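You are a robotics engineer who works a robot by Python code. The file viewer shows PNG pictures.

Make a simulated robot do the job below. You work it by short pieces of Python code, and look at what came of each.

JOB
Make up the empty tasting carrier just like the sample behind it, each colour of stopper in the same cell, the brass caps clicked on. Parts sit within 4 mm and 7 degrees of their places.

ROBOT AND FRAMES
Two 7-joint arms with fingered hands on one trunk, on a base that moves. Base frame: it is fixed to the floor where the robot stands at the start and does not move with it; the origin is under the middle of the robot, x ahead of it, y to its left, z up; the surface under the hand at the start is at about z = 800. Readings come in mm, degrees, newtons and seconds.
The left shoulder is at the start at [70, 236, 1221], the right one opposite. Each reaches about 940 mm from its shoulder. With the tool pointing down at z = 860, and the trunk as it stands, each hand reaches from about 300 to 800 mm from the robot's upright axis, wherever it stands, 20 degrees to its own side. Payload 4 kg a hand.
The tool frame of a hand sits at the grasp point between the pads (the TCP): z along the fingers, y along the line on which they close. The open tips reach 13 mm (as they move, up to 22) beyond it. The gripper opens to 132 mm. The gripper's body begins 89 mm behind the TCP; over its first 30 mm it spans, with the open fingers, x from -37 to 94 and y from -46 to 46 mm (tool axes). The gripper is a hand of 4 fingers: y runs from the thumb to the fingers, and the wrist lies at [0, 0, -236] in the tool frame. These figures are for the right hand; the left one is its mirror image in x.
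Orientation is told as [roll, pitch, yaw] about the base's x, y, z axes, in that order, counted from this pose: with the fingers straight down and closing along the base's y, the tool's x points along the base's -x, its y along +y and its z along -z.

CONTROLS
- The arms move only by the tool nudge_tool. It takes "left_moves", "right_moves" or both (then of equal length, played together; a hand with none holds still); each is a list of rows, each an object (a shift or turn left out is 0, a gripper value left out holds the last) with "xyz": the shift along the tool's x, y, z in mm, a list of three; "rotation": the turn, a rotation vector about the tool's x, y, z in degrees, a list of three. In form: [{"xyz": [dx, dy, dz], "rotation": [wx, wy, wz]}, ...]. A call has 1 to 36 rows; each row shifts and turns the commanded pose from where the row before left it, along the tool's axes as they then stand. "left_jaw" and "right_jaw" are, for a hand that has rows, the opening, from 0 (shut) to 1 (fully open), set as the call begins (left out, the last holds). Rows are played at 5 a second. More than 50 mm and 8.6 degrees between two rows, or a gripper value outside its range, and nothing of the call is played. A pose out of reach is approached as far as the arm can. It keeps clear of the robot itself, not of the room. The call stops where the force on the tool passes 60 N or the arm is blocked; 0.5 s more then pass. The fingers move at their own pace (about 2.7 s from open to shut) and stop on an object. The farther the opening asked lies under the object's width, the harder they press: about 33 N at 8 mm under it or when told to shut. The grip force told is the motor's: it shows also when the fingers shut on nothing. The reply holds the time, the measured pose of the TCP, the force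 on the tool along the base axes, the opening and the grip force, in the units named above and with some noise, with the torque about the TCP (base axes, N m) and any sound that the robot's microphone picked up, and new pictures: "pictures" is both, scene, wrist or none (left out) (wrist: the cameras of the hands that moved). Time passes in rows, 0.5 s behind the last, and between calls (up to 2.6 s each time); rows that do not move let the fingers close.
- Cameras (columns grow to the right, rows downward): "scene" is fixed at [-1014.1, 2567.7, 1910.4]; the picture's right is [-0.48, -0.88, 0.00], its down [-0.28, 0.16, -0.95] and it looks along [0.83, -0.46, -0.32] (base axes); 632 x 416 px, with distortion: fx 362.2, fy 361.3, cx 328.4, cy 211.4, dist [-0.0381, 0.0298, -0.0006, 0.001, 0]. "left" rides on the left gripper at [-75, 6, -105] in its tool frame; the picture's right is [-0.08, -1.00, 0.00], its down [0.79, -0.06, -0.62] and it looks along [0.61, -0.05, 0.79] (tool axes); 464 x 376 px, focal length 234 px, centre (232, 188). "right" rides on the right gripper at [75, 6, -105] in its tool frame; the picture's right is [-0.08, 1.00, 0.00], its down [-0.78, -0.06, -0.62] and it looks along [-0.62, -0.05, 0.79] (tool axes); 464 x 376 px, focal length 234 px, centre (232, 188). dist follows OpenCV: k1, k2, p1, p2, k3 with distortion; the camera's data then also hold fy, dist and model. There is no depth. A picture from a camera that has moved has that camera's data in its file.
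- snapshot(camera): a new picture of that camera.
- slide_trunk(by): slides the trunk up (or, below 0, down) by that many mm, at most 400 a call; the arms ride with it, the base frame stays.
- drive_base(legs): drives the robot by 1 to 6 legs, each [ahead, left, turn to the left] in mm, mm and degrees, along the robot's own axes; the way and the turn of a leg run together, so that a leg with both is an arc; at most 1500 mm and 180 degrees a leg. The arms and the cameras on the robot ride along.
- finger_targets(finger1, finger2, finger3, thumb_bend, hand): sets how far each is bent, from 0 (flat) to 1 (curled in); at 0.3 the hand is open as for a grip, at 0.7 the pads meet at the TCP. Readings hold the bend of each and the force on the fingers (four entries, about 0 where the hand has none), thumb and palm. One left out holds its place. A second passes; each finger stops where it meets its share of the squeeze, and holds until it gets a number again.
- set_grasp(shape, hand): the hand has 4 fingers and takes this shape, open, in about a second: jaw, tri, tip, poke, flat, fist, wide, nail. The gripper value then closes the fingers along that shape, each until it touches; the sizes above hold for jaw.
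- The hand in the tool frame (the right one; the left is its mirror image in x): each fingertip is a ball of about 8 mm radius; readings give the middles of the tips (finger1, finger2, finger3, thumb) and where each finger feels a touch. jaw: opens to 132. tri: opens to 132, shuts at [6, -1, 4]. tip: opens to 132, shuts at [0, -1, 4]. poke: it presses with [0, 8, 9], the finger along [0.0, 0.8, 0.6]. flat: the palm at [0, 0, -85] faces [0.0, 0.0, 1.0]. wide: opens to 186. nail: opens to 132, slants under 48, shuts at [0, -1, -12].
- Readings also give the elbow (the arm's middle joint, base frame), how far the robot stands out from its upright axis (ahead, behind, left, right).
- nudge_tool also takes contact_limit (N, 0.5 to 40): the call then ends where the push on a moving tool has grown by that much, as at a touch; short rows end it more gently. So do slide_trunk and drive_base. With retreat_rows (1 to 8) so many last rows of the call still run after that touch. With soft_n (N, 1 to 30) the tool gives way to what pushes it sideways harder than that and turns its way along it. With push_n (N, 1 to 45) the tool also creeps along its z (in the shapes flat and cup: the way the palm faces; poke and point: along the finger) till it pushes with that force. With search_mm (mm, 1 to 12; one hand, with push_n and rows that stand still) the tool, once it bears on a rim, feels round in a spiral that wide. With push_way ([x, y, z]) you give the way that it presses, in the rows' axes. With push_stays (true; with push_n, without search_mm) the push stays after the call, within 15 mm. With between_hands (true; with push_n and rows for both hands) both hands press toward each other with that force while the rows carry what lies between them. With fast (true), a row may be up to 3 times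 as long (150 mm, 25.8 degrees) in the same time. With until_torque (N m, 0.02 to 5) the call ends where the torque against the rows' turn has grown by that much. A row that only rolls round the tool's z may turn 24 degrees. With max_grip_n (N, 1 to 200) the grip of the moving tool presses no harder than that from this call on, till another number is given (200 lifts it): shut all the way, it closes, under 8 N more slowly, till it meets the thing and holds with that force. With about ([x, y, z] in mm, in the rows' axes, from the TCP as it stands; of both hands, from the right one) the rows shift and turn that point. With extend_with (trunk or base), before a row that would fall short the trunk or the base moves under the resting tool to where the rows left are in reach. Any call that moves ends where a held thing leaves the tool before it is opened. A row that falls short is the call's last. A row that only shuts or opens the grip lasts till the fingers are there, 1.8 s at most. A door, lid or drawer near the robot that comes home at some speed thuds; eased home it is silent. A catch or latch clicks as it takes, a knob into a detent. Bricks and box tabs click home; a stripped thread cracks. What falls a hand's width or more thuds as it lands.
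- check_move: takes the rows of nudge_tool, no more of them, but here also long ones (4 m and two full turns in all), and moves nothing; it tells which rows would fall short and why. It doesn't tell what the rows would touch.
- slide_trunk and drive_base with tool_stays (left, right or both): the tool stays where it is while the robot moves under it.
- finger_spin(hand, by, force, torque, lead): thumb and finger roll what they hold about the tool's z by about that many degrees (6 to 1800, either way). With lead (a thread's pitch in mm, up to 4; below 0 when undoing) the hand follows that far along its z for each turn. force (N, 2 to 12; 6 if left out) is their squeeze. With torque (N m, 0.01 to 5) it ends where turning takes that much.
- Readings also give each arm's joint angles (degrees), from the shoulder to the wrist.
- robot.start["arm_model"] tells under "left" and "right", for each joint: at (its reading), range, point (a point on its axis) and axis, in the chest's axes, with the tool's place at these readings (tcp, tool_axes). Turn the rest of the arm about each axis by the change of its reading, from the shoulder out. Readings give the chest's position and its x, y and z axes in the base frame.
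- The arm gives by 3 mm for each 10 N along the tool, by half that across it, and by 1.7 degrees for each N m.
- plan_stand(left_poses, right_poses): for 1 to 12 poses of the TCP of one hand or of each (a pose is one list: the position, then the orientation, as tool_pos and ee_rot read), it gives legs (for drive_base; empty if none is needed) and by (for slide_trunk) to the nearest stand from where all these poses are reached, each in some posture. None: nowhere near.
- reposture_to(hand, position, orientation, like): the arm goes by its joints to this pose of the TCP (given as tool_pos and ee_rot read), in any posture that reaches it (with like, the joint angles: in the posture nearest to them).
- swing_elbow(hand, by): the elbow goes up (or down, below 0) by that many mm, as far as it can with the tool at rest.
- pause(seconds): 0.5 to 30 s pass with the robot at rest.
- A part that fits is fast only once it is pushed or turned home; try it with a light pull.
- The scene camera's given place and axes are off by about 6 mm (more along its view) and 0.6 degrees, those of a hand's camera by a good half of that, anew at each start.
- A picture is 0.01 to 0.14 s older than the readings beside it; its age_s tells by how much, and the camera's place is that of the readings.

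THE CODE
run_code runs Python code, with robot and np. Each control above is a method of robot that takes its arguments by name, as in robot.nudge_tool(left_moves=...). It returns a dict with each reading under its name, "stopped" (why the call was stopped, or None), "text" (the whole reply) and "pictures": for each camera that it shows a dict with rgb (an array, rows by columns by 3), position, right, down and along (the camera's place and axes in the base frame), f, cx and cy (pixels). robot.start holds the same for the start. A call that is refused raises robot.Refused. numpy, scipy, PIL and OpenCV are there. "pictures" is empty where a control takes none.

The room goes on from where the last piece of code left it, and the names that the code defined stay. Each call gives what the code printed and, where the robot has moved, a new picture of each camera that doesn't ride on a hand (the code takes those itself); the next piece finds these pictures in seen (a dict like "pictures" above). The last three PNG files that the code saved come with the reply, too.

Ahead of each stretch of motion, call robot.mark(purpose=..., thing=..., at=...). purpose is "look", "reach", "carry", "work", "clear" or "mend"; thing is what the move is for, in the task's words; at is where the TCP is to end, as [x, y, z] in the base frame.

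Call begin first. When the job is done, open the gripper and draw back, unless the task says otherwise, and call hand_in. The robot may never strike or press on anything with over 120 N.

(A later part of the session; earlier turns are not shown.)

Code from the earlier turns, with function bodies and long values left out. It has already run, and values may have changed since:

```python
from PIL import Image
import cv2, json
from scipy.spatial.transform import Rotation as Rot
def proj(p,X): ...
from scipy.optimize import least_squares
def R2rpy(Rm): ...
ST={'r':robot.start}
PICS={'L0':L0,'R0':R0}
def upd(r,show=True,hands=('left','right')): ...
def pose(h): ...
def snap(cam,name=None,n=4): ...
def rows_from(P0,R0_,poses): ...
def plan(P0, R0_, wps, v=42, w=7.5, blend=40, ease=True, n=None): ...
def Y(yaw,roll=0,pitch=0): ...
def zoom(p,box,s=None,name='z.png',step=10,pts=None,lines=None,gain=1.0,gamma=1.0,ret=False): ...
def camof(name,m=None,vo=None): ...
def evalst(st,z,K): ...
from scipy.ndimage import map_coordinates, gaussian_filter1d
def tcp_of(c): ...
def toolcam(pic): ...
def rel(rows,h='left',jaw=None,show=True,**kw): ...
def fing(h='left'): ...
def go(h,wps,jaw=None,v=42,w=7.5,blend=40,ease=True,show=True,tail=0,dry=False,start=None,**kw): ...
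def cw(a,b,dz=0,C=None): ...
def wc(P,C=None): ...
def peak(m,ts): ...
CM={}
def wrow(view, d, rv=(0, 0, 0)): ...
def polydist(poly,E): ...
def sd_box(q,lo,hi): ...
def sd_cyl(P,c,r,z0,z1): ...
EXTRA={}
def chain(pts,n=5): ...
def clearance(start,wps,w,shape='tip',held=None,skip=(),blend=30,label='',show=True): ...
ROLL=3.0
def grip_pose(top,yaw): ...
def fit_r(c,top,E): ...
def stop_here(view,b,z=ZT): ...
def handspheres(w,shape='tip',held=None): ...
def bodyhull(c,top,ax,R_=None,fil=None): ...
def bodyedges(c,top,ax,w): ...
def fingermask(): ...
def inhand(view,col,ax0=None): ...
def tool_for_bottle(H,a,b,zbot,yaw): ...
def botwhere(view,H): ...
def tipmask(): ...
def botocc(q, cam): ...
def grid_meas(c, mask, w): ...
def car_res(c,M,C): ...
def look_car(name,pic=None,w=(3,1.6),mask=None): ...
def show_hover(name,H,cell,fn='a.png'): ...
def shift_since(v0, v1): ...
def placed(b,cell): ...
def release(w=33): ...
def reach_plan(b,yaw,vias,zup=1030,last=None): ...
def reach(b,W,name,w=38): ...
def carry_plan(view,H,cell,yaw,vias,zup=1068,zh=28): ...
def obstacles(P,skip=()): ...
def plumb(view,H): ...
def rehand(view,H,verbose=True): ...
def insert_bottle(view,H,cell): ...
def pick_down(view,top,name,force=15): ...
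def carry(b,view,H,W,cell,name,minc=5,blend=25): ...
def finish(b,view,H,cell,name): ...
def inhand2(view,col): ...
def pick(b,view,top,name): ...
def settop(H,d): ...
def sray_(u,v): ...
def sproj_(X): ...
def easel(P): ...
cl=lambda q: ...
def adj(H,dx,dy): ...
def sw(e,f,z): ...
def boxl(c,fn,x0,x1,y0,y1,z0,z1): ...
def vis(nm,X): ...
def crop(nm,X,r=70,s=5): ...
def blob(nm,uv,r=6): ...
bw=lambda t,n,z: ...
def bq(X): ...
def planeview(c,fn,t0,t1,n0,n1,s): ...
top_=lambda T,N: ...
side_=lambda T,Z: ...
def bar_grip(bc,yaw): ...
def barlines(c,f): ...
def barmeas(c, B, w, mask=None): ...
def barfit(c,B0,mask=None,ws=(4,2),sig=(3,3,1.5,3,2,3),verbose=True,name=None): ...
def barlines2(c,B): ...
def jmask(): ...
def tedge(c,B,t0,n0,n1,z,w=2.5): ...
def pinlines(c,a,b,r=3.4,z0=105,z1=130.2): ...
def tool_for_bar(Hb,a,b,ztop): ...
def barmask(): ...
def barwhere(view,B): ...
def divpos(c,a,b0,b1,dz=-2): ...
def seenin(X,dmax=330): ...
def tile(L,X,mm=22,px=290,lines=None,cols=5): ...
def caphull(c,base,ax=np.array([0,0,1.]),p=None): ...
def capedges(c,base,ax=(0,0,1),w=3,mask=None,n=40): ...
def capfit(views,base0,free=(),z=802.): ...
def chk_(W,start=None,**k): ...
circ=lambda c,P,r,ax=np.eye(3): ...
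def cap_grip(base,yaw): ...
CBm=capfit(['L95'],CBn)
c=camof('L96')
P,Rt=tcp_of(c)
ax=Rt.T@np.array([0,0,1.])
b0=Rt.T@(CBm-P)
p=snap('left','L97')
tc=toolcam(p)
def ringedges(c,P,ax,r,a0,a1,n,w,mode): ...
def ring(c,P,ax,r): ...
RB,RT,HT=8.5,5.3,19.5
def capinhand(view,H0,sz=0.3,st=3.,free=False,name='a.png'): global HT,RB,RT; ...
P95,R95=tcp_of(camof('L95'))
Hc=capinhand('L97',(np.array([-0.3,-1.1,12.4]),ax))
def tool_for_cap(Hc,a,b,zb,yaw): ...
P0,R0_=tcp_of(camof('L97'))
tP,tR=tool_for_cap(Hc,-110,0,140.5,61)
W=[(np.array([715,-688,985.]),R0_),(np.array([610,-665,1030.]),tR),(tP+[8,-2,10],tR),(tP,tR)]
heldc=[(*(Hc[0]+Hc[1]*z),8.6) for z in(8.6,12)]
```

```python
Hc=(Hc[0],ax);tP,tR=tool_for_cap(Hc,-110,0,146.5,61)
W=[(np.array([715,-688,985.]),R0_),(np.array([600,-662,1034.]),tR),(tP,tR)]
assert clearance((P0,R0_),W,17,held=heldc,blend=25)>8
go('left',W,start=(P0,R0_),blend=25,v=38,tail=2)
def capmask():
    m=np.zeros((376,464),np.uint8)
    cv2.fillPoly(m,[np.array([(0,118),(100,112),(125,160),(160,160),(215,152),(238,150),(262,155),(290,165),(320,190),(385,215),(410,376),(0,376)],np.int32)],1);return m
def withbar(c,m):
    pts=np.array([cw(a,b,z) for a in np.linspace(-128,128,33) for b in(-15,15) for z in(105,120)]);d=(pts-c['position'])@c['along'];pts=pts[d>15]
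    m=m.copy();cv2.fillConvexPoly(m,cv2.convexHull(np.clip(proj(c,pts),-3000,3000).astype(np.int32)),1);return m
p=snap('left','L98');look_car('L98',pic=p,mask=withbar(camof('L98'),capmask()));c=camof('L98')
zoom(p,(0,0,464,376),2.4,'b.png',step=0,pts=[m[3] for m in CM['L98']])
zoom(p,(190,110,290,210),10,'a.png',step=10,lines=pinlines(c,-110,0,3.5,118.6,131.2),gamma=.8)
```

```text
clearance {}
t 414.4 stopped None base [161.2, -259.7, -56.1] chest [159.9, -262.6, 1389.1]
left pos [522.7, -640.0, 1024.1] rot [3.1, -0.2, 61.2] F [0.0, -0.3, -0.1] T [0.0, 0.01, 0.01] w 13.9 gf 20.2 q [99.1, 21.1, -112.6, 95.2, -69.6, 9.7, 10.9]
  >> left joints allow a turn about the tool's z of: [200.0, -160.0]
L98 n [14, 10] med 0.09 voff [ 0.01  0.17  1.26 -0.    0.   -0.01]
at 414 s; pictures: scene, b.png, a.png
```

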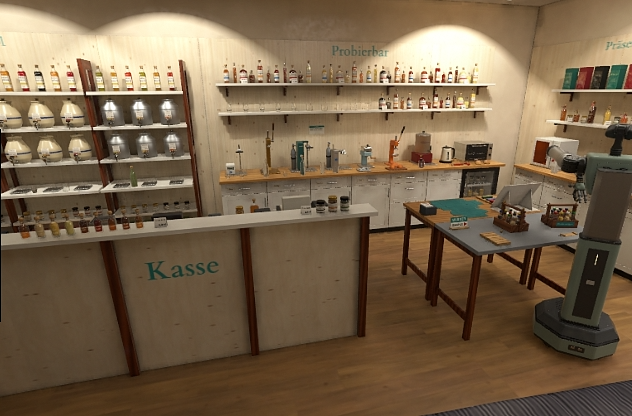

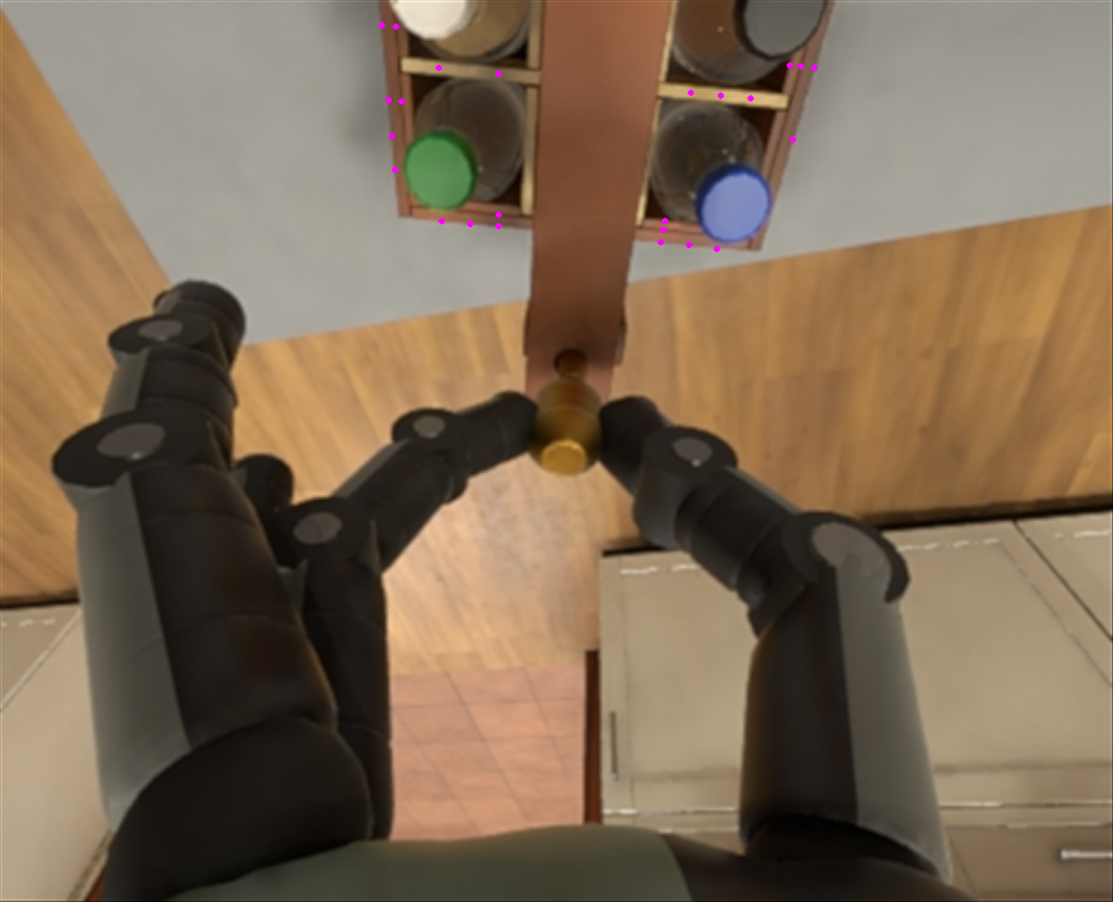

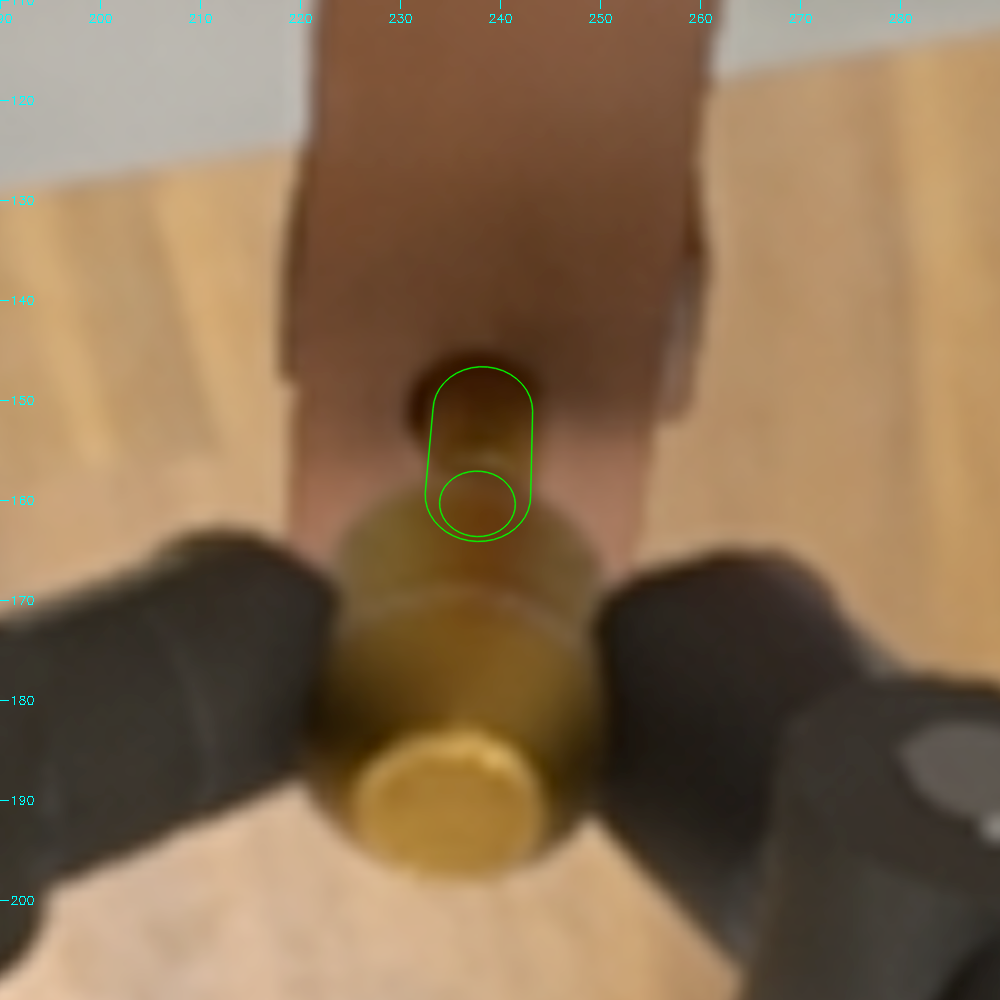

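```python
H98=capinhand('L98',Hc,name='b.png',st=2)
def capwhere(view,H):
    P,Rt=tcp_of(camof(view));b=wc(P+Rt@H[0]);t=wc(P+Rt@(H[0]+H[1]*HT));print('cap base',b.round(2),'top',t.round(2));return b,t
capwhere('L98',H98);b,t=capwhere('L98',Hc)
Hc=((Hc[0]+H98[0])/2,ax);b,t=capwhere('L98',Hc)
d=np.array([-110,0,134.5])-b;print(d)
```

```text
L98 cap base [-0.48 -1.07 12.31] tilt change [1.3 0.5] dims [ 8.63  5.08 19.59] n 20 24 med 0.1
cap base [-108.31   -0.43  145.55] top [-108.8    -0.57  165.13]
cap base [-108.32   -0.36  145.5 ] top [-108.36   -0.33  165.09]
cap base [-108.32   -0.39  145.52] top [-108.35   -0.37  165.11]
[ -1.68   0.39 -11.02]
at 414 s; pictures: b.png
```

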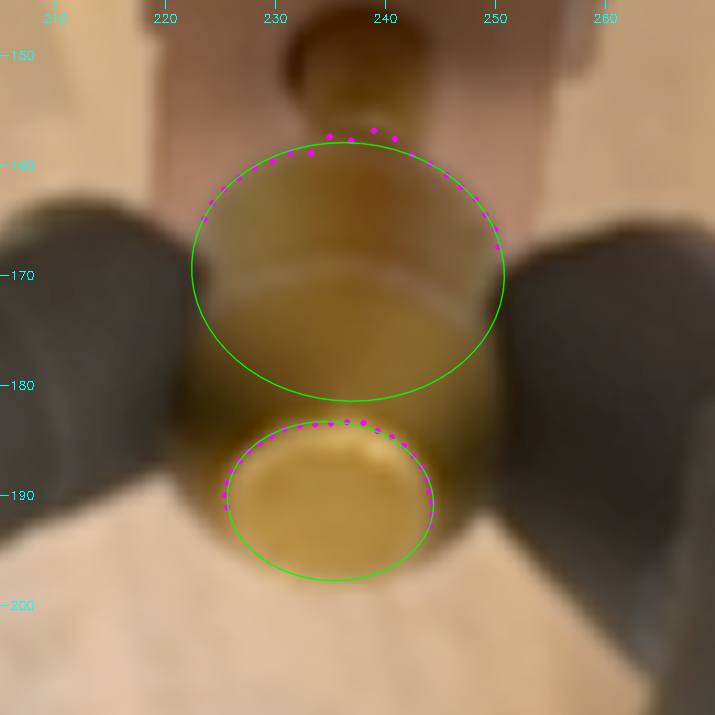

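```python
rel([wrow('L98',(-0.7,0.2,-4)),wrow('L98',(-0.4,0.1,-4)),wrow('L98',(0,0,-2.5))],contact_limit=2)
p=snap('left','L99');look_car('L99',pic=p,mask=withbar(camof('L99'),capmask()));c=camof('L99');b,t=capwhere('L99',Hc)
zoom(p,(190,110,290,210),10,'a.png',step=10,lines=pinlines(c,-110,0,3.5,118.6,131.2)+[cl(ring(toolcam(p),*Hc,RB))],gamma=.8)
```

```text
t 415.3 stopped None base [161.2, -259.7, -56.1] chest [159.9, -262.6, 1389.1]
left pos [522.6, -641.9, 1013.5] rot [3.1, -0.2, 61.2] F [-0.2, 0.5, -1.4] T [-0.02, -0.01, 0.02] w 13.9 gf 19.9 q [98.0, 20.6, -113.0, 94.1, -69.0, 8.9, 10.5]
  >> left joints allow a turn about the tool's z of: [200.0, -160.0]
L99 n [14, 6] med 0.14 voff [-0.94 -0.21  0.74  0.    0.   -0.04]
cap base [-110.41    0.47  135.3 ] top [-110.45    0.47  154.89]
at 415 s; pictures: scene, a.png
```

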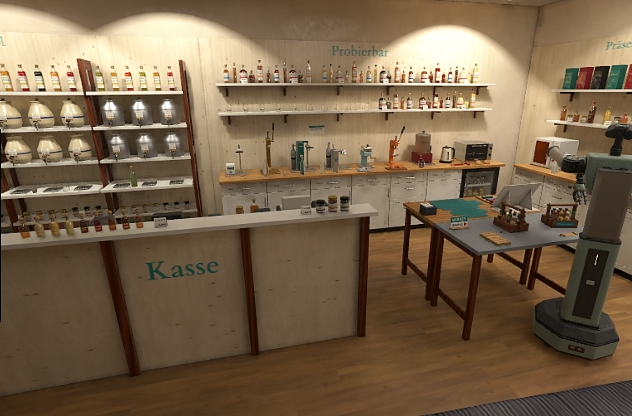

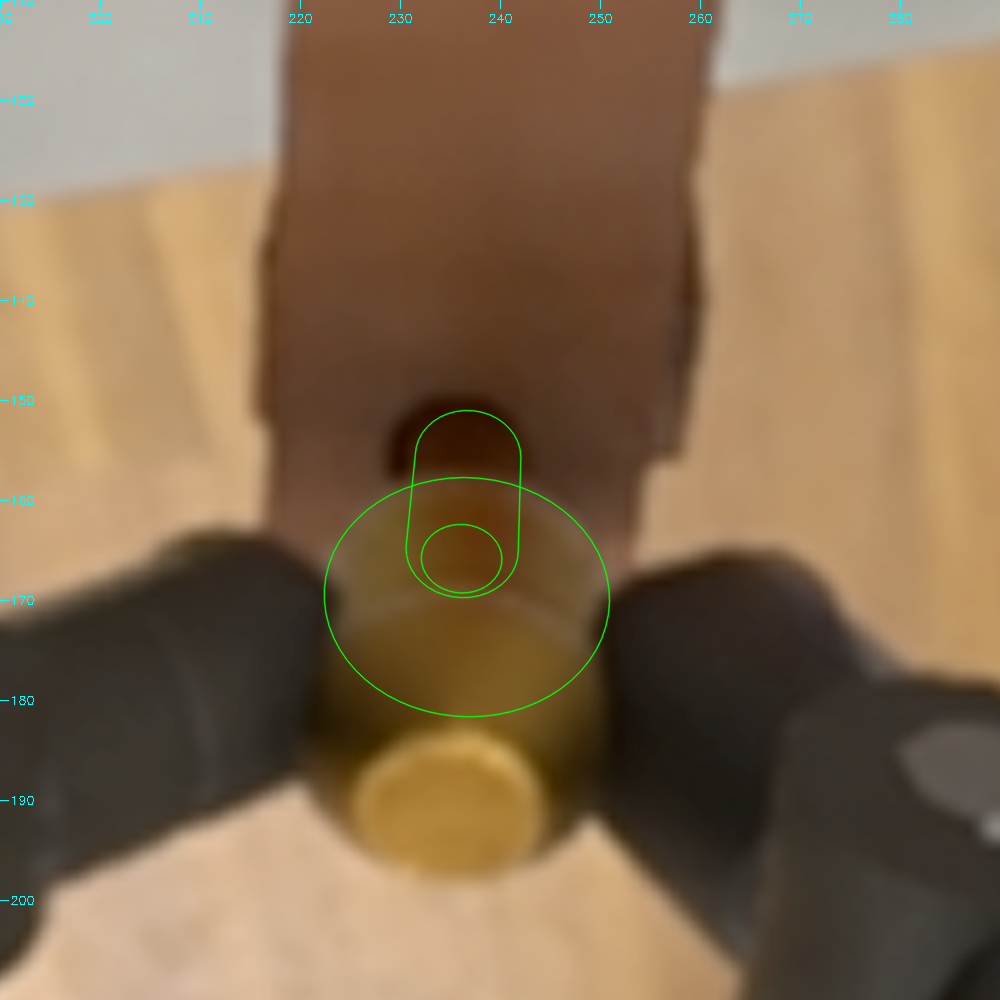

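```python
rel([wrow('L99',(0.3,-0.3,-1.5))]+[wrow('L99',(0,0,-1.5))]*10,contact_limit=3);fing()
def capcheck(name,a,H,ref):
    p=snap('left',name);look_car(name,pic=p,mask=withbar(camof(name),capmask()));H2=capinhand(name,H,name=None,st=4,sz=.5);capwhere(name,H2)
    Image.fromarray(np.hstack([zoom(PICS[n],(200,125,275,210),9,step=10,lines=[cl(ring(toolcam(p),*H,RB)),cl(ring(toolcam(p),H[0]+H[1]*HT,H[1],RT))],gamma=.7,ret=True) for n in(ref,name)])).save('a.png');return H2
H2=capcheck('L100',-110,Hc,'L99');print(ST['r']['text'][-250:])
```

```text
t 417.9 stopped None base [161.3, -259.7, -56.1] chest [160.2, -262.2, 1389.1]
left pos [522.1, -640.9, 997.8] rot [3.0, -0.2, 61.2] F [1.8, 0.3, 1.3] T [0.04, 0.0, 0.0] w 13.8 gf 19.9 q [96.4, 20.2, -113.6, 93.2, -67.9, 7.7, 10.1]
  >> left joints allow a turn about the tool's z of: [190.0, -170.0]
tips [[-23.2, 78.4, 3.7], [0.3, 13.1, 4.0], [22.9, 76.9, 3.7], [-1.5, -14.9, 3.5]] ff [0.1, 17.6, 0.0, 0.1, 18.3, 0.0] bend [0.26, 0.68, 0.27, 0.66]
L100 n [8, 6] med 0.09 voff [-0.3  -0.18  0.36  0.   -0.    0.  ]
L100 cap base [-1.07 -1.63 12.19] tilt change [2.8 1.7] dims [ 8.6   5.11 19.59] n 12 24 med 0.13
cap base [-109.31    0.35  119.95] top [-110.31   -0.23  139.5 ]
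vel left (down, up): [-870.0, 70.0]
robot x, y, heading: [161.3, -259.7, -56.1]
stands out: [581.0, 288.0, 404.0, 580.0]
chest position: [160.2, -262.2, 1389.1]
chest axes: [[0.5583, -0.8296, -0.0031], [0.8296, 0.5583, 0.0007], [0.0011, -0.003, 1.0]]
at 418 s; pictures: scene, a.png
```

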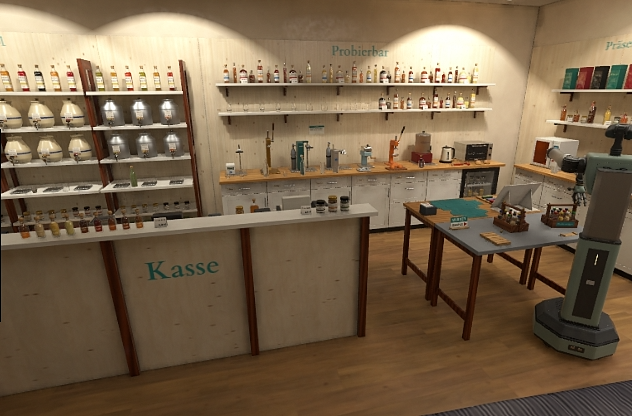

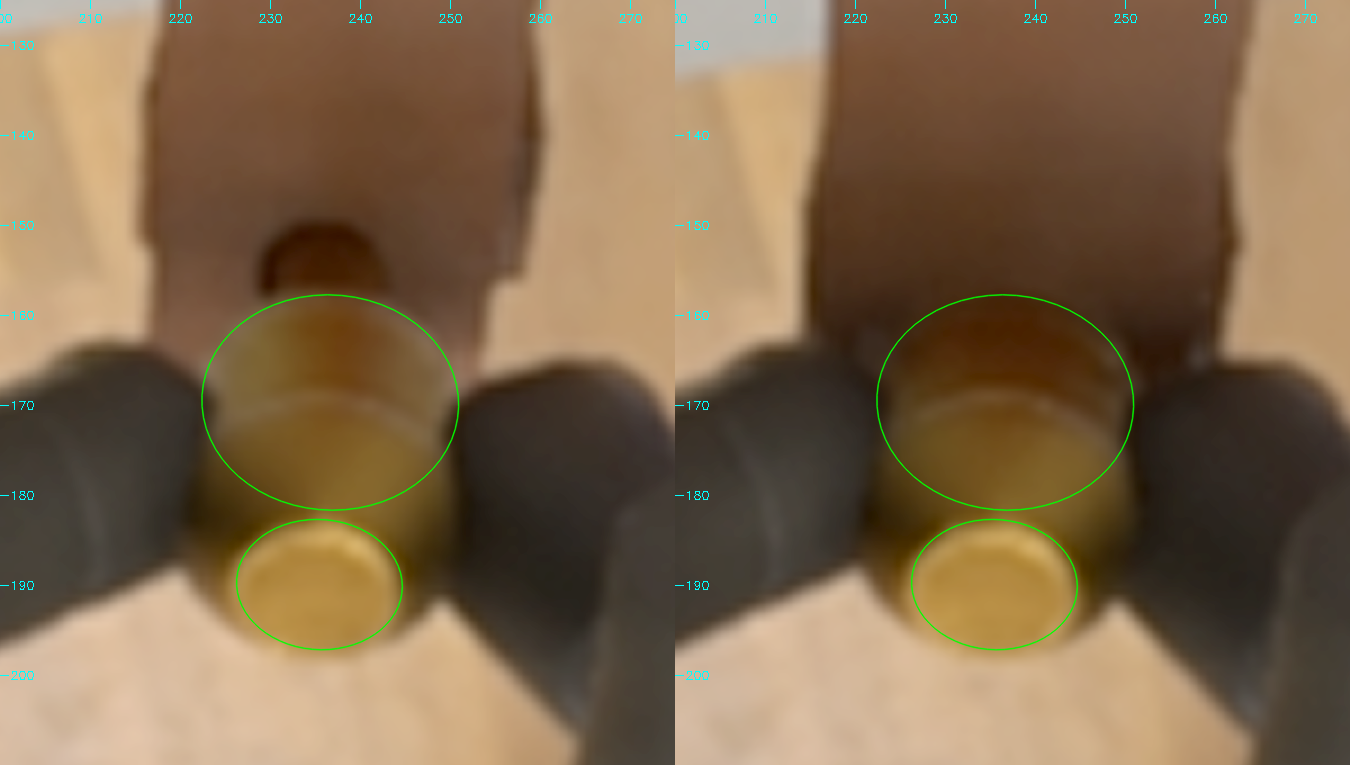

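```python
robot.mark(purpose='work',thing='brass cap',at=[float(a) for a in pose('left')[0]-[0,0,2]])
r=rel([wrow('L100',(0,0,-1.0))]*12,contact_limit=22,max_grip_n=28);fing();print(ST['r']['text'][-420:])
H2=capcheck('L101',-110,Hc,'L100')
```

```text
t 421.1 stopped stopped in row 12 (left hand): the force on the tool changed by as much as was asked; the commanded pose now lies on the row's line, as far along as the tool got base [161.3, -259.8, -56.1] chest [161.0, -262.4, 1390.7]
left pos [523.8, -641.4, 997.2] rot [3.2, -0.2, 60.8] F [1.7, 2.5, 4.0] T [0.02, 0.04, 0.01] w 15.5 gf 28.1 q [96.1, 20.1, -113.5, 92.7, -68.0, 7.8, 9.2]
  >> left joints allow a turn about the tool's z of: [190.0, -170.0]
  >> heard: snap
  >> stopped in row 12 (left hand): the force on the tool changed by as much as was asked; the commanded pose now lies on the row's line, as far along as the tool got
tips [[-23.2, 78.4, 3.7], [0.3, 13.1, 4.0], [22.9, 76.9, 3.7], [0.1, -13.6, 0.9]] ff [0.0, 27.3, 0.0, 0.1, 27.9, 0.0] bend [0.26, 0.68, 0.27, 0.66]
eft (down, up): [-870.0, 70.0]
robot x, y, heading: [161.3, -259.8, -56.1]
stands out: [583.0, 288.0, 404.0, 579.0]
chest position: [161.0, -262.4, 1390.7]
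chest axes: [[0.5582, -0.8297, -0.0024], [0.8297, 0.5582, 0.0006], [0.0008, -0.0024, 1.0]]
heard: snap
stopped in row 12 (left hand): the force on the tool changed by as much as was asked; the commanded pose now lies on the row's line, as far along as the tool got
L101 n [8, 6] med 0.09 voff [-0.15 -1.24  0.53  0.01 -0.    0.  ]
L101 cap base [-0.36 -1.16 12.13] tilt change [2.5 1.3] dims [ 8.66  5.19 19.59] n 16 24 med 0.11
cap base [-109.66    0.54  118.99] top [-110.49    0.16  138.56]
at 421 s; pictures: scene, a.png
```

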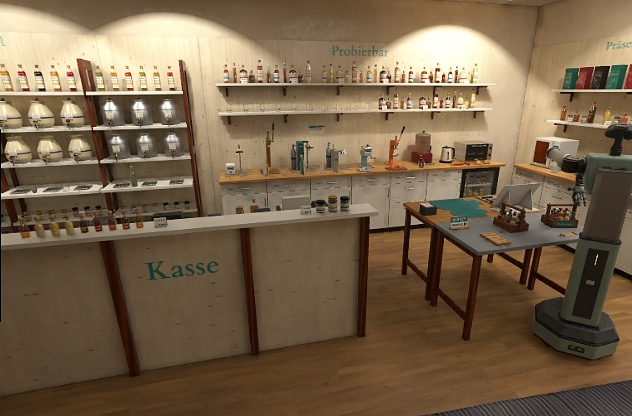

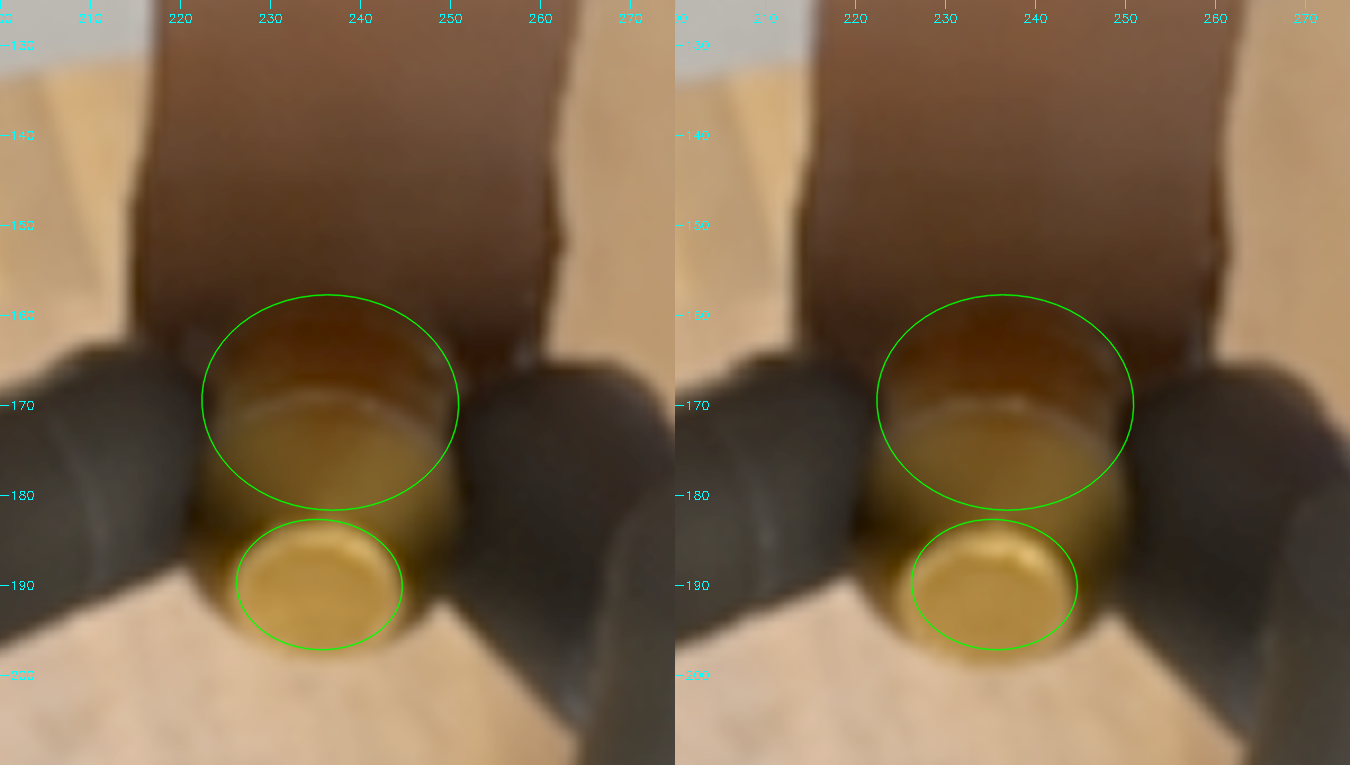

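```python
r=rel([wrow('L101',(0,0,0.9))]*3+[(0,0,0)]*2);fing()
H2=capcheck('L102',-110,H2,'L101')
```

```text
t 422.1 stopped None base [161.3, -259.8, -56.1] chest [161.7, -263.2, 1390.0]
left pos [523.7, -641.2, 997.5] rot [3.2, -0.2, 60.8] F [2.4, 0.5, -0.7] T [0.01, 0.03, 0.02] w 15.5 gf 28.5 q [96.2, 20.3, -113.5, 93.1, -68.0, 7.6, 9.4]
  >> left joints allow a turn about the tool's z of: [190.0, -170.0]
tips [[-23.2, 78.4, 3.7], [0.3, 13.1, 4.0], [22.9, 76.9, 3.7], [0.1, -13.6, 0.9]] ff [0.0, 27.0, 0.1, 0.1, 28.5, 0.0] bend [0.26, 0.68, 0.27, 0.66]
L102 n [8, 8] med 0.08 voff [-0.13 -1.04  0.41  0.01 -0.    0.  ]
L102 cap base [-0.49 -1.11 11.89] tilt change [-0.2 -0.5] dims [ 8.72  5.17 19.59] n 11 24 med 0.09
cap base [-109.34    0.43  119.64] top [-110.12    0.21  139.22]
at 422 s; pictures: scene, a.png
```

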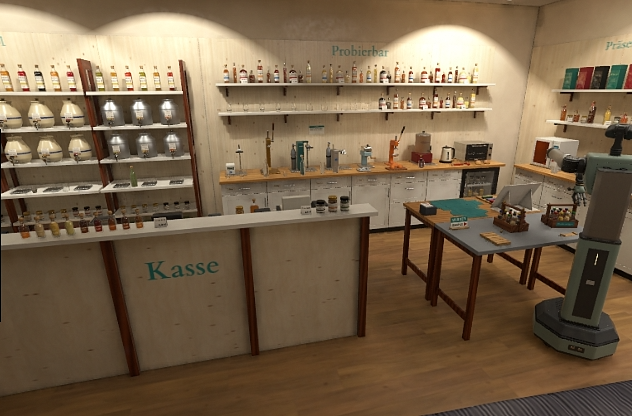

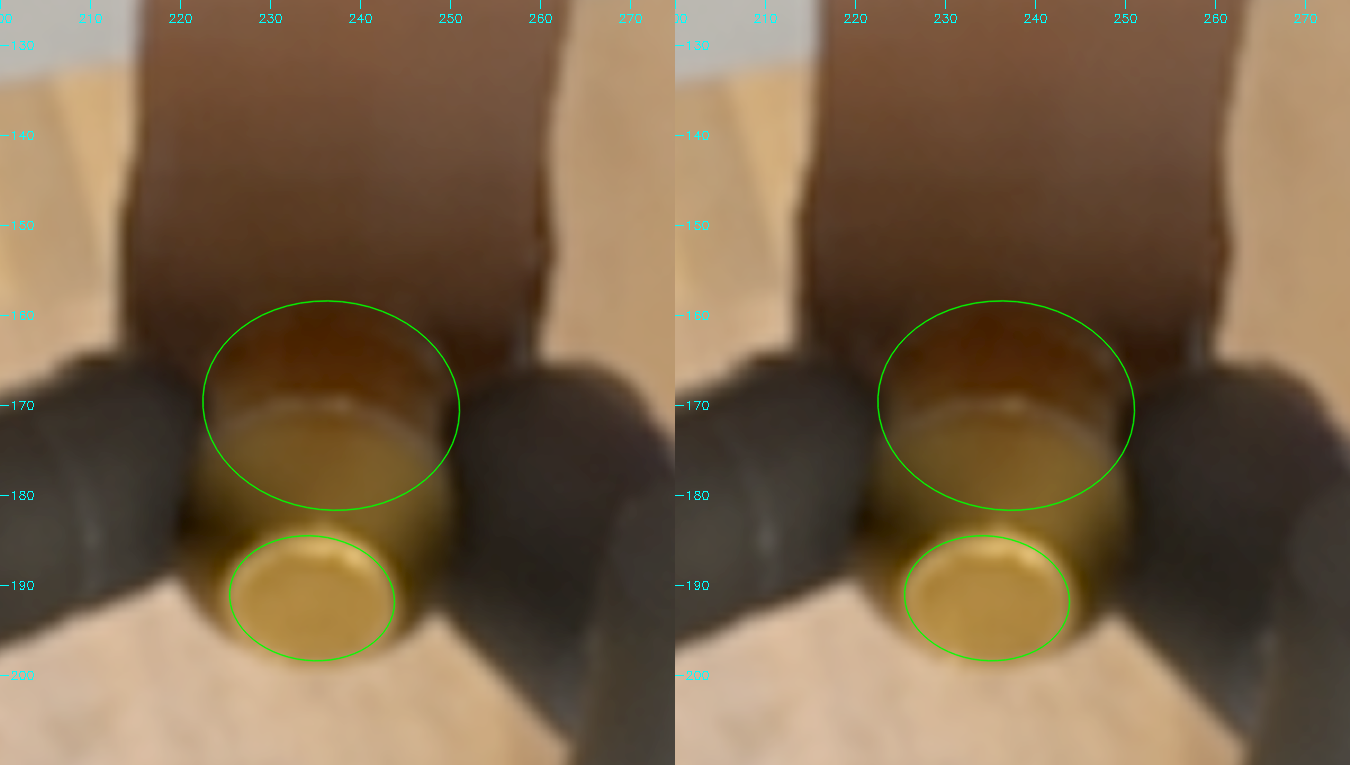

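```python
r=rel([wrow('L101',(0,0,0.85))]*3+[(0,0,0)]*2);fing()
H2=capcheck('L103',-110,H2,'L101')
```

```text
t 423.2 stopped None base [161.2, -259.7, -56.1] chest [161.5, -264.1, 1389.7]
left pos [522.7, -640.2, 997.9] rot [3.2, -0.3, 60.8] F [1.2, 0.5, -9.5] T [-0.02, 0.01, 0.01] w 15.2 gf 27.7 q [96.3, 20.4, -113.4, 93.3, -68.1, 7.6, 9.6]
  >> left joints allow a turn about the tool's z of: [190.0, -160.0]
tips [[-23.2, 78.4, 3.7], [0.3, 13.1, 4.0], [22.9, 76.9, 3.7], [-0.2, -15.0, 2.6]] ff [0.0, 25.6, 0.1, 0.0, 26.9, 0.1] bend [0.26, 0.68, 0.27, 0.66]
L103 n [7, 8] med 0.08 voff [ 0.58  0.22  1.2  -0.01  0.01  0.  ]
L103 cap base [-0.89 -1.01 11.58] tilt change [-0.8 -0.4] dims [ 8.79  5.18 19.59] n 10 24 med 0.11
cap base [-109.08    0.14  120.47] top [-109.63    0.07  140.06]
at 423 s; pictures: scene, a.png
```

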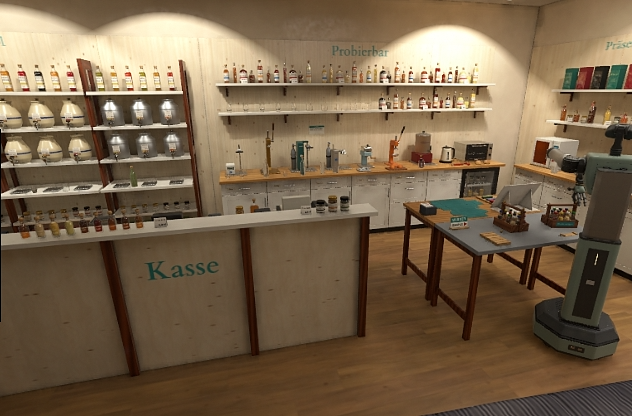

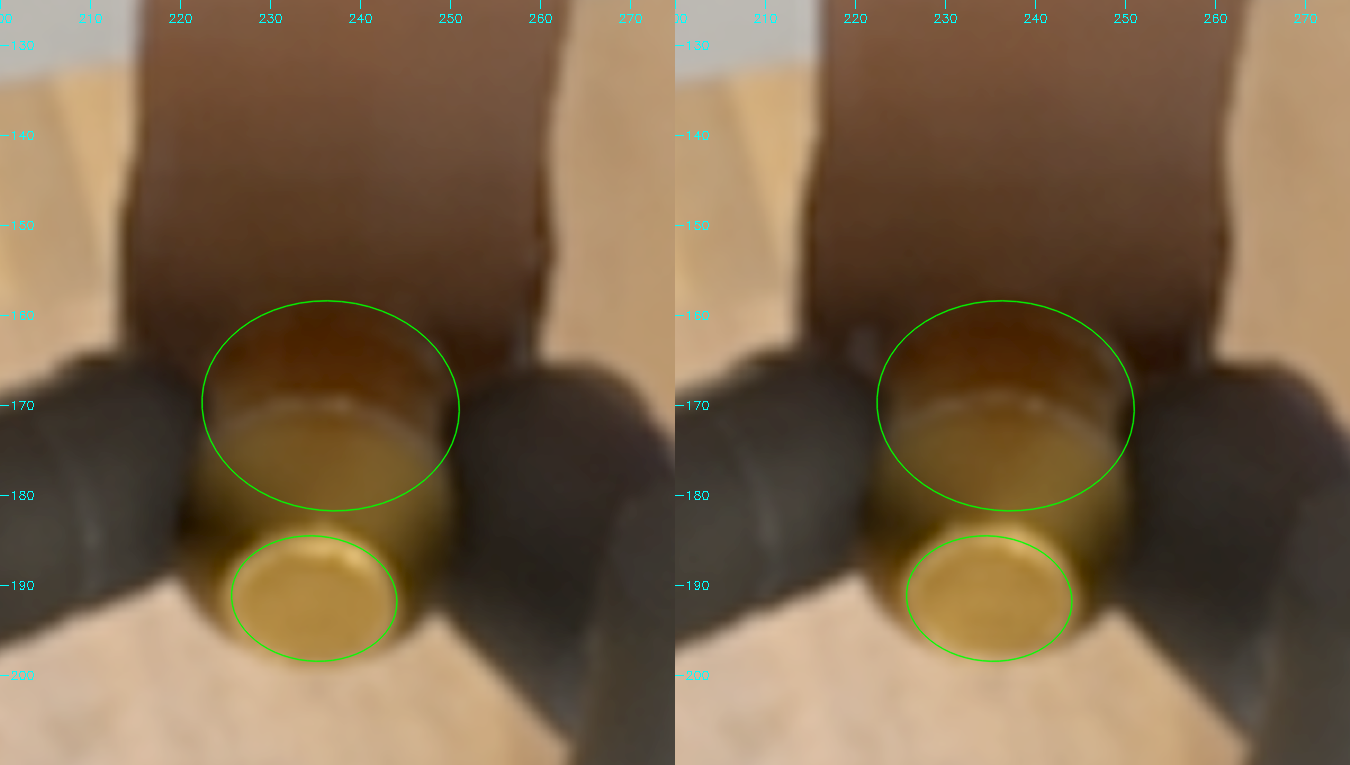

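```python
CB1=capfit(['L31','L32','L4'],np.array([696.5,42.5,802]))
EXTRA['capR']=lambda P:sd_cyl(P,cw(-110,0,0),8.7,983,1004)
P0,R0_=pose('left');gP,gR=cap_grip(CB1,77)
for zt in(1030,):
  for xm in(720,750,780):
    W=[(P0+[0,0,35],R0_),(np.array([640,-420,1038.]),Y(66,ROLL)),(np.array([xm,-130,zt]),gR),(np.array([715,35,zt-15]),gR),(gP+[4,18,110],gR),(gP+[0,0,31],gR)]
    print(xm,zt,clearance((P0,R0_),W,32,skip=('capR','bar','posts'),blend=30));chk_(W+[(gP,gR)])
print(clearance((gP+[0,0,31],gR),[(gP,gR)],32,skip=('table',)))
```

```text
cap [696.96  45.14 802.  ] {'r': 8.66, 'h1': 15.0, 'r2': 5.0, 'h': 19.5} off [[-0.0, -0.5], [0.2, 2.2], [-0.2, -0.5]] med 0.17
 clearance {'sample': (13.5, 0.69, [23.0, 82.0, 2.0])}
720 1030 13.5
22 every row is in reach

 clearance {}
750 1030 14
22 every row is in reach

 clearance {}
780 1030 14
22 every row is in reach

 clearance {}
14
at 423 s; pictures: scene
```

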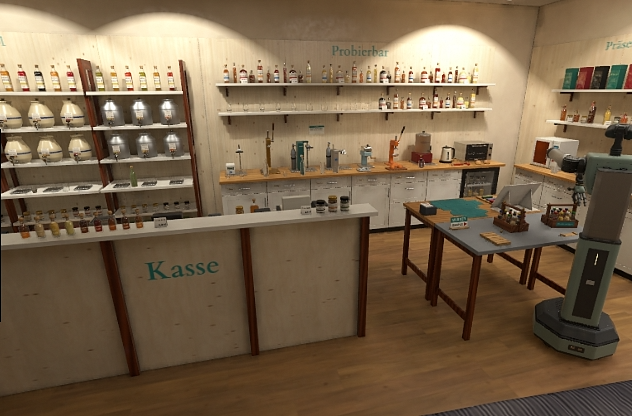

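```python
W=[(P0+[0,0,35],R0_),(np.array([650,-420,1040.]),Y(66,ROLL)),(np.array([750,-130,1035.]),gR),(np.array([725,35,1020.]),gR),(gP+[6,18,110],gR),(gP+[0,0,31],gR)]
tP,tR=tool_for_cap(Hc,110,0,146.5,61)
Wb=[(gP+[4,15,100],gR),(np.array([725,35,1020.]),gR),(np.array([750,-130,1038.]),gR),(tP+[15,30,12],tR),(tP,tR),(tP-[0,0,30],tR)]
ps=plan(P0,R0_,W+[(gP,gR)]+Wb,60,8,25,False);print(len(ps));print(robot.check_move(left_moves=rows_from(P0,R0_,ps))['text'])
print(clearance((P0,R0_),W,32,skip=('capR','bar','posts'),blend=30), clearance((P0+[0,0,30],R0_),W,32,blend=30))
```

```text
29
left hand would fall short: row 8, 9, 10, 11, 12, 13, 14, 15, 16, 17, 18, 19, 20, 21, 22, 23, 24, 25, 26 (row 8: joint 5 at its end (1 is at the shoulder); short by 57.0 mm and 2.0 degrees; another posture of the arm reaches the last pose; with extend_with the robot looks for a place from which the rows are in reach)
left fingertips at the last pose, as now bent (base frame): [[569.0, -392.0, 996.0], [615.0, -443.0, 993.0], [548.0, -432.0, 996.0], [639.0, -457.0, 993.0]]
 clearance {}
 clearance {}
14 14
at 423 s; pictures: scene
```

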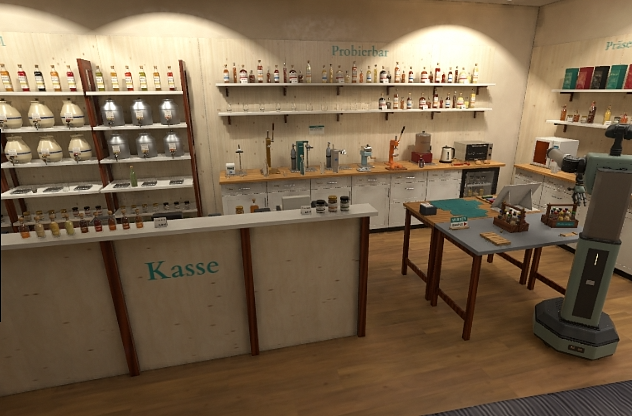

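```python
K=[('p',(629,-449,997),61),('ph',(640,-420,1040),61),('s',(750,-130,1038),77),('s2',(725,35,1020),77),('c',(700,50,900),77),('c1',(697,45,816),77)]
for h in(-56,-40,-30,-20,-10):
    for z in(1390,1440):
        m,Q=evalst((161,-260,h),z,K);print(h,z,m.round(),Q[2].round(),Q[3].round(),Q[5].round())
```

```text
-56 1390 [19. 16. 11. 13. 25. 14.] [ 70. 116. -86. 123. -73.  -1. -40.] [ 52. 134. -98. 117. -47.   8. -63.] [  51.  103. -133.   99.   -8.   -1.  -56.]
-56 1440 [22. 19. 18. 19. 16.  6.] [ 73. 113. -98. 120. -66.  -6. -42.] [  55.  128. -106.  113.  -41.    4.  -64.] [  47.   91. -141.   91.    4.   -0.  -47.]
-40 1390 [23. 21.  2. 18. 35. 39.] [ 136.   87. -145.  117.  -81.   -2.  -35.] [ 57. 112. -81. 116. -66.   2. -58.] [  48.   93. -108.   99.  -30.   -6.  -60.]
-40 1440 [24. 21. 12. 23. 41. 31.] [ 114.   86. -133.  114.  -72.   -6.  -37.] [ 63. 108. -93. 112. -61.  -3. -60.] [  48.   85. -116.   91.  -23.   -5.  -59.]
-30 1390 [24. 23. 14.  8. 28. 26.] [ 118.   67. -133.  112.  -70.    4.  -32.] [ 54.  96. -68. 111. -76.  -2. -57.] [  70.   81. -121.   96.  -40.   -8.  -61.]
-30 1440 [23. 24. 18. 15. 37. 42.] [ 107.   66. -129.  108.  -66.   -1.  -33.] [ 66.  93. -87. 108. -69.  -5. -59.] [  49.   76. -105.   88.  -36.   -7.  -63.]
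-20 1390 [23. 25. 18. 13. 26. 35.] [ 111.   50. -128.  104.  -66.    8.  -32.] [ 117.   75. -134.  107.  -71.    2.  -54.] [  68.   68. -112.   91.  -48.   -8.  -62.]
-20 1440 [23. 24. 21. 18. 31. 40.] [ 103.   49. -126.  101.  -63.    4.  -33.] [ 105.   74. -129.  103.  -65.   -1.  -55.] [  58.   64. -107.   82.  -43.   -8.  -65.]
-10 1390 [13. 17. 21. 18. 25. 32.] [ 108.   33. -126.   94.  -63.   13.  -33.] [ 110.   57. -129.  100.  -66.    7.  -52.] [  73.   53. -115.   84.  -50.   -6.  -62.]
-10 1440 [13. 17. 22. 21. 29. 36.] [ 101.   33. -125.   91.  -61.    9.  -35.] [ 100.   56. -125.   96.  -63.    3.  -54.] [  64.   49. -111.   75.  -47.   -6.  -67.]
at 423 s; pictures: none, as the robot has not moved
```

```python
robot.mark(purpose='clear',thing='brass cap',at=[float(a) for a in P0+[0,0,40]])
rel([wrow('L103',(0,0,-2.2))]+[(0,0,0)]*2,jaw=32/132,show=False);fing();print(ST['r']['left_contact_force'],ST['r']['left_grip_width'])
P0,R0_=pose('left');go('left',[(P0+[0,0,42],R0_)],v=30)
p=snap('left','L104');look_car('L104',pic=p,mask=withbar(camof('L104'),capmask()));c=camof('L104')
zoom(p,(190,100,290,200),9,'a.png',step=10,lines=[cl(caphull(c,cw(-109.8,0.2,118.6)))],gamma=.7)
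robot.mark(purpose='reach',thing='brass cap',at=[float(a) for a in gP])
r=upd(robot.drive_base(legs=[[0,0,38]]),True,('left','right'))
P0,R0_=pose('left');gP,gR=cap_grip(CB1,80)
W=[(np.array([740,-140,1035.]),Y(88,ROLL)),(np.array([722,35,1018.]),gR),(gP+[5,15,110],gR),(gP+[0,0,31],gR)]
tP,tR=tool_for_cap(Hc,110,0,146.5,61)
Wb=[(gP+[4,15,100],gR),(np.array([722,35,1020.]),gR),(np.array([740,-130,1040.]),Y(74,ROLL)),(tP+[15,40,12],tR),(tP,tR),(tP-[0,0,30],tR)]
ps=plan(P0,R0_,W+[(gP,gR)]+Wb,50,8,25,False);print(len(ps));print(robot.check_move(left_moves=rows_from(P0,R0_,ps))['text']);print(clearance((P0,R0_),W,32,blend=30))
```

```text
tips [[-23.0, 85.0, 1.5], [-0.4, 20.6, 3.7], [23.0, 83.8, 0.9], [0.2, -22.1, 3.0]] ff [0.1, 0.0, 0.0, 0.0, 0.1, 0.1] bend [0.2, 0.63, 0.2, 0.62]
[-0.3, -0.5, -0.2] 28.1
t 425.4 stopped None base [161.2, -259.7, -56.1] chest [160.3, -263.1, 1389.6]
left pos [521.9, -641.0, 1041.0] rot [3.2, -0.1, 60.8] F [0.1, 0.8, 0.2] T [-0.01, 0.01, -0.03] w 32.2 gf 0.0 q [100.0, 21.3, -110.7, 95.5, -71.7, 10.6, 10.6]
  >> left joints allow a turn about the tool's z of: [200.0, -160.0]
L104 n [16, 10] med 0.16 voff [-0.04 -0.82  0.03  0.01  0.02 -0.04]
t 427.8 stopped None base [157.4, -255.2, -17.6] chest [162.1, -261.0, 1388.6]
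left pos [680.7, -334.3, 1041.3] rot [3.0, -0.2, 99.2] F [-0.5, -0.3, -0.1] T [0.01, 0.0, 0.01] w 32.2 gf 0.1 q [100.0, 21.4, -110.7, 95.5, -71.7, 10.6, 10.5]
right pos [409.9, -759.6, 1291.8] rot [0.1, 0.1, -17.6] F [0.7, 0.4, -0.4] T [0.01, -0.01, -0.03] w 132.0 gf 0.0 q [-0.7, 130.7, 14.3, 121.0, -75.8, 40.5, 41.9]
27
every row is in reach
left fingertips at the last pose, as now bent (base frame): [[550.0, -378.0, 1012.0], [607.0, -436.0, 991.0], [529.0, -419.0, 1012.0], [651.0, -460.0, 989.0]]
 clearance {}
14
at 428 s; pictures: scene, a.png
```

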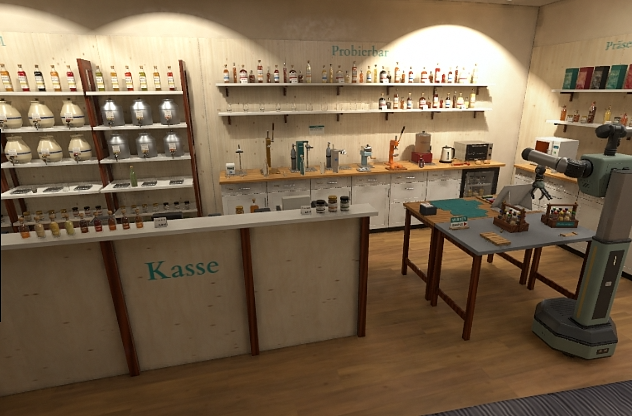

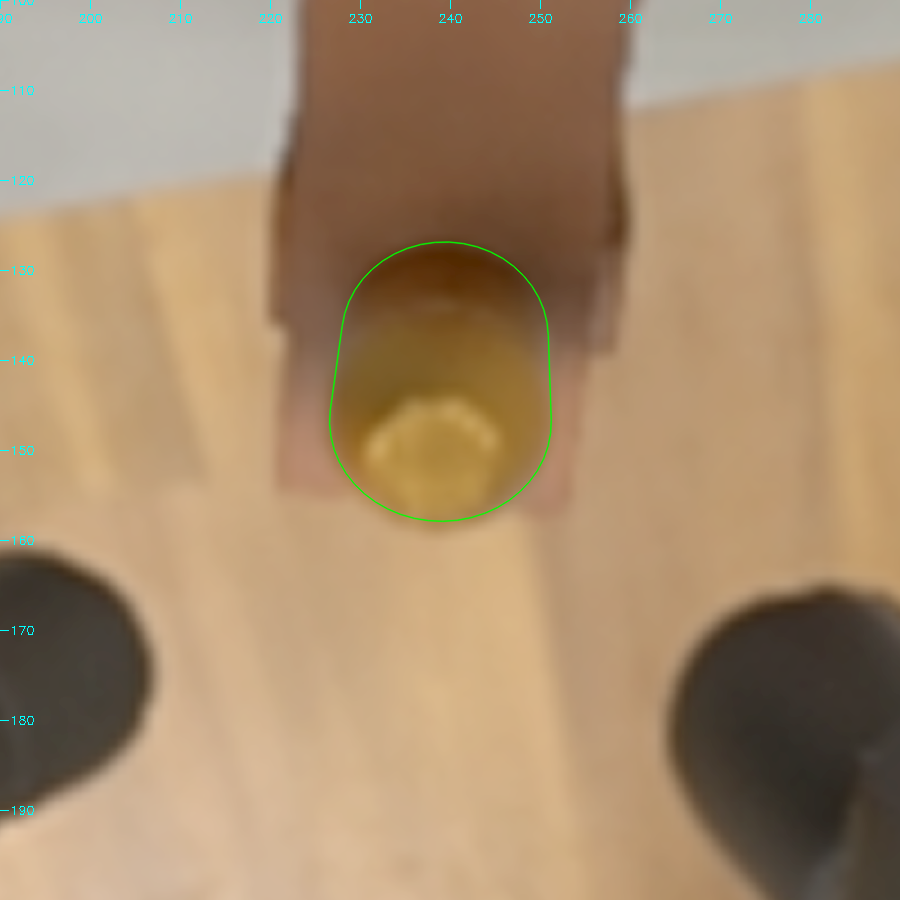

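```python
p=snap('left','L105');zoom(p,(0,0,464,376),2.4,'b.png',step=0,gamma=.85)
go('left',W,blend=30,v=42,tail=2)
p=snap('left','L106');c=camof('L106');CBn=capfit(['L106'],CB1);P,Rt=tcp_of(c);print(P,Rt.T@(CBn-P))
zoom(p,(0,0,464,376),2.4,'c.png',step=0,gamma=.85)
zoom(p,(200,115,280,190),12,'a.png',step=10,lines=[cl(caphull(c,CBn)),circ(c,CBn+[0,0,19.6],5)],gamma=.7)
```

```text
t 432.0 stopped None base [157.4, -255.2, -17.6] chest [162.3, -260.4, 1392.1]
left pos [697.0, 46.2, 847.0] rot [3.1, 0.3, 80.1] F [0.1, -0.1, -0.1] T [0.03, 0.02, 0.02] w 31.9 gf 0.0 q [80.7, 64.7, -122.4, 91.2, -51.6, -2.9, -56.3]
  >> left joints allow a turn about the tool's z of: [120.0, -230.0]
cap [697.53  42.24 802.  ] {'r': 8.66, 'h1': 15.0, 'r2': 5.0, 'h': 19.5} off [[-0.0, -0.0]] med 0.16
[696.74  45.39 847.34] [ 2.64 -3.75 45.22]
at 432 s; pictures: scene, b.png, c.png, a.png
```

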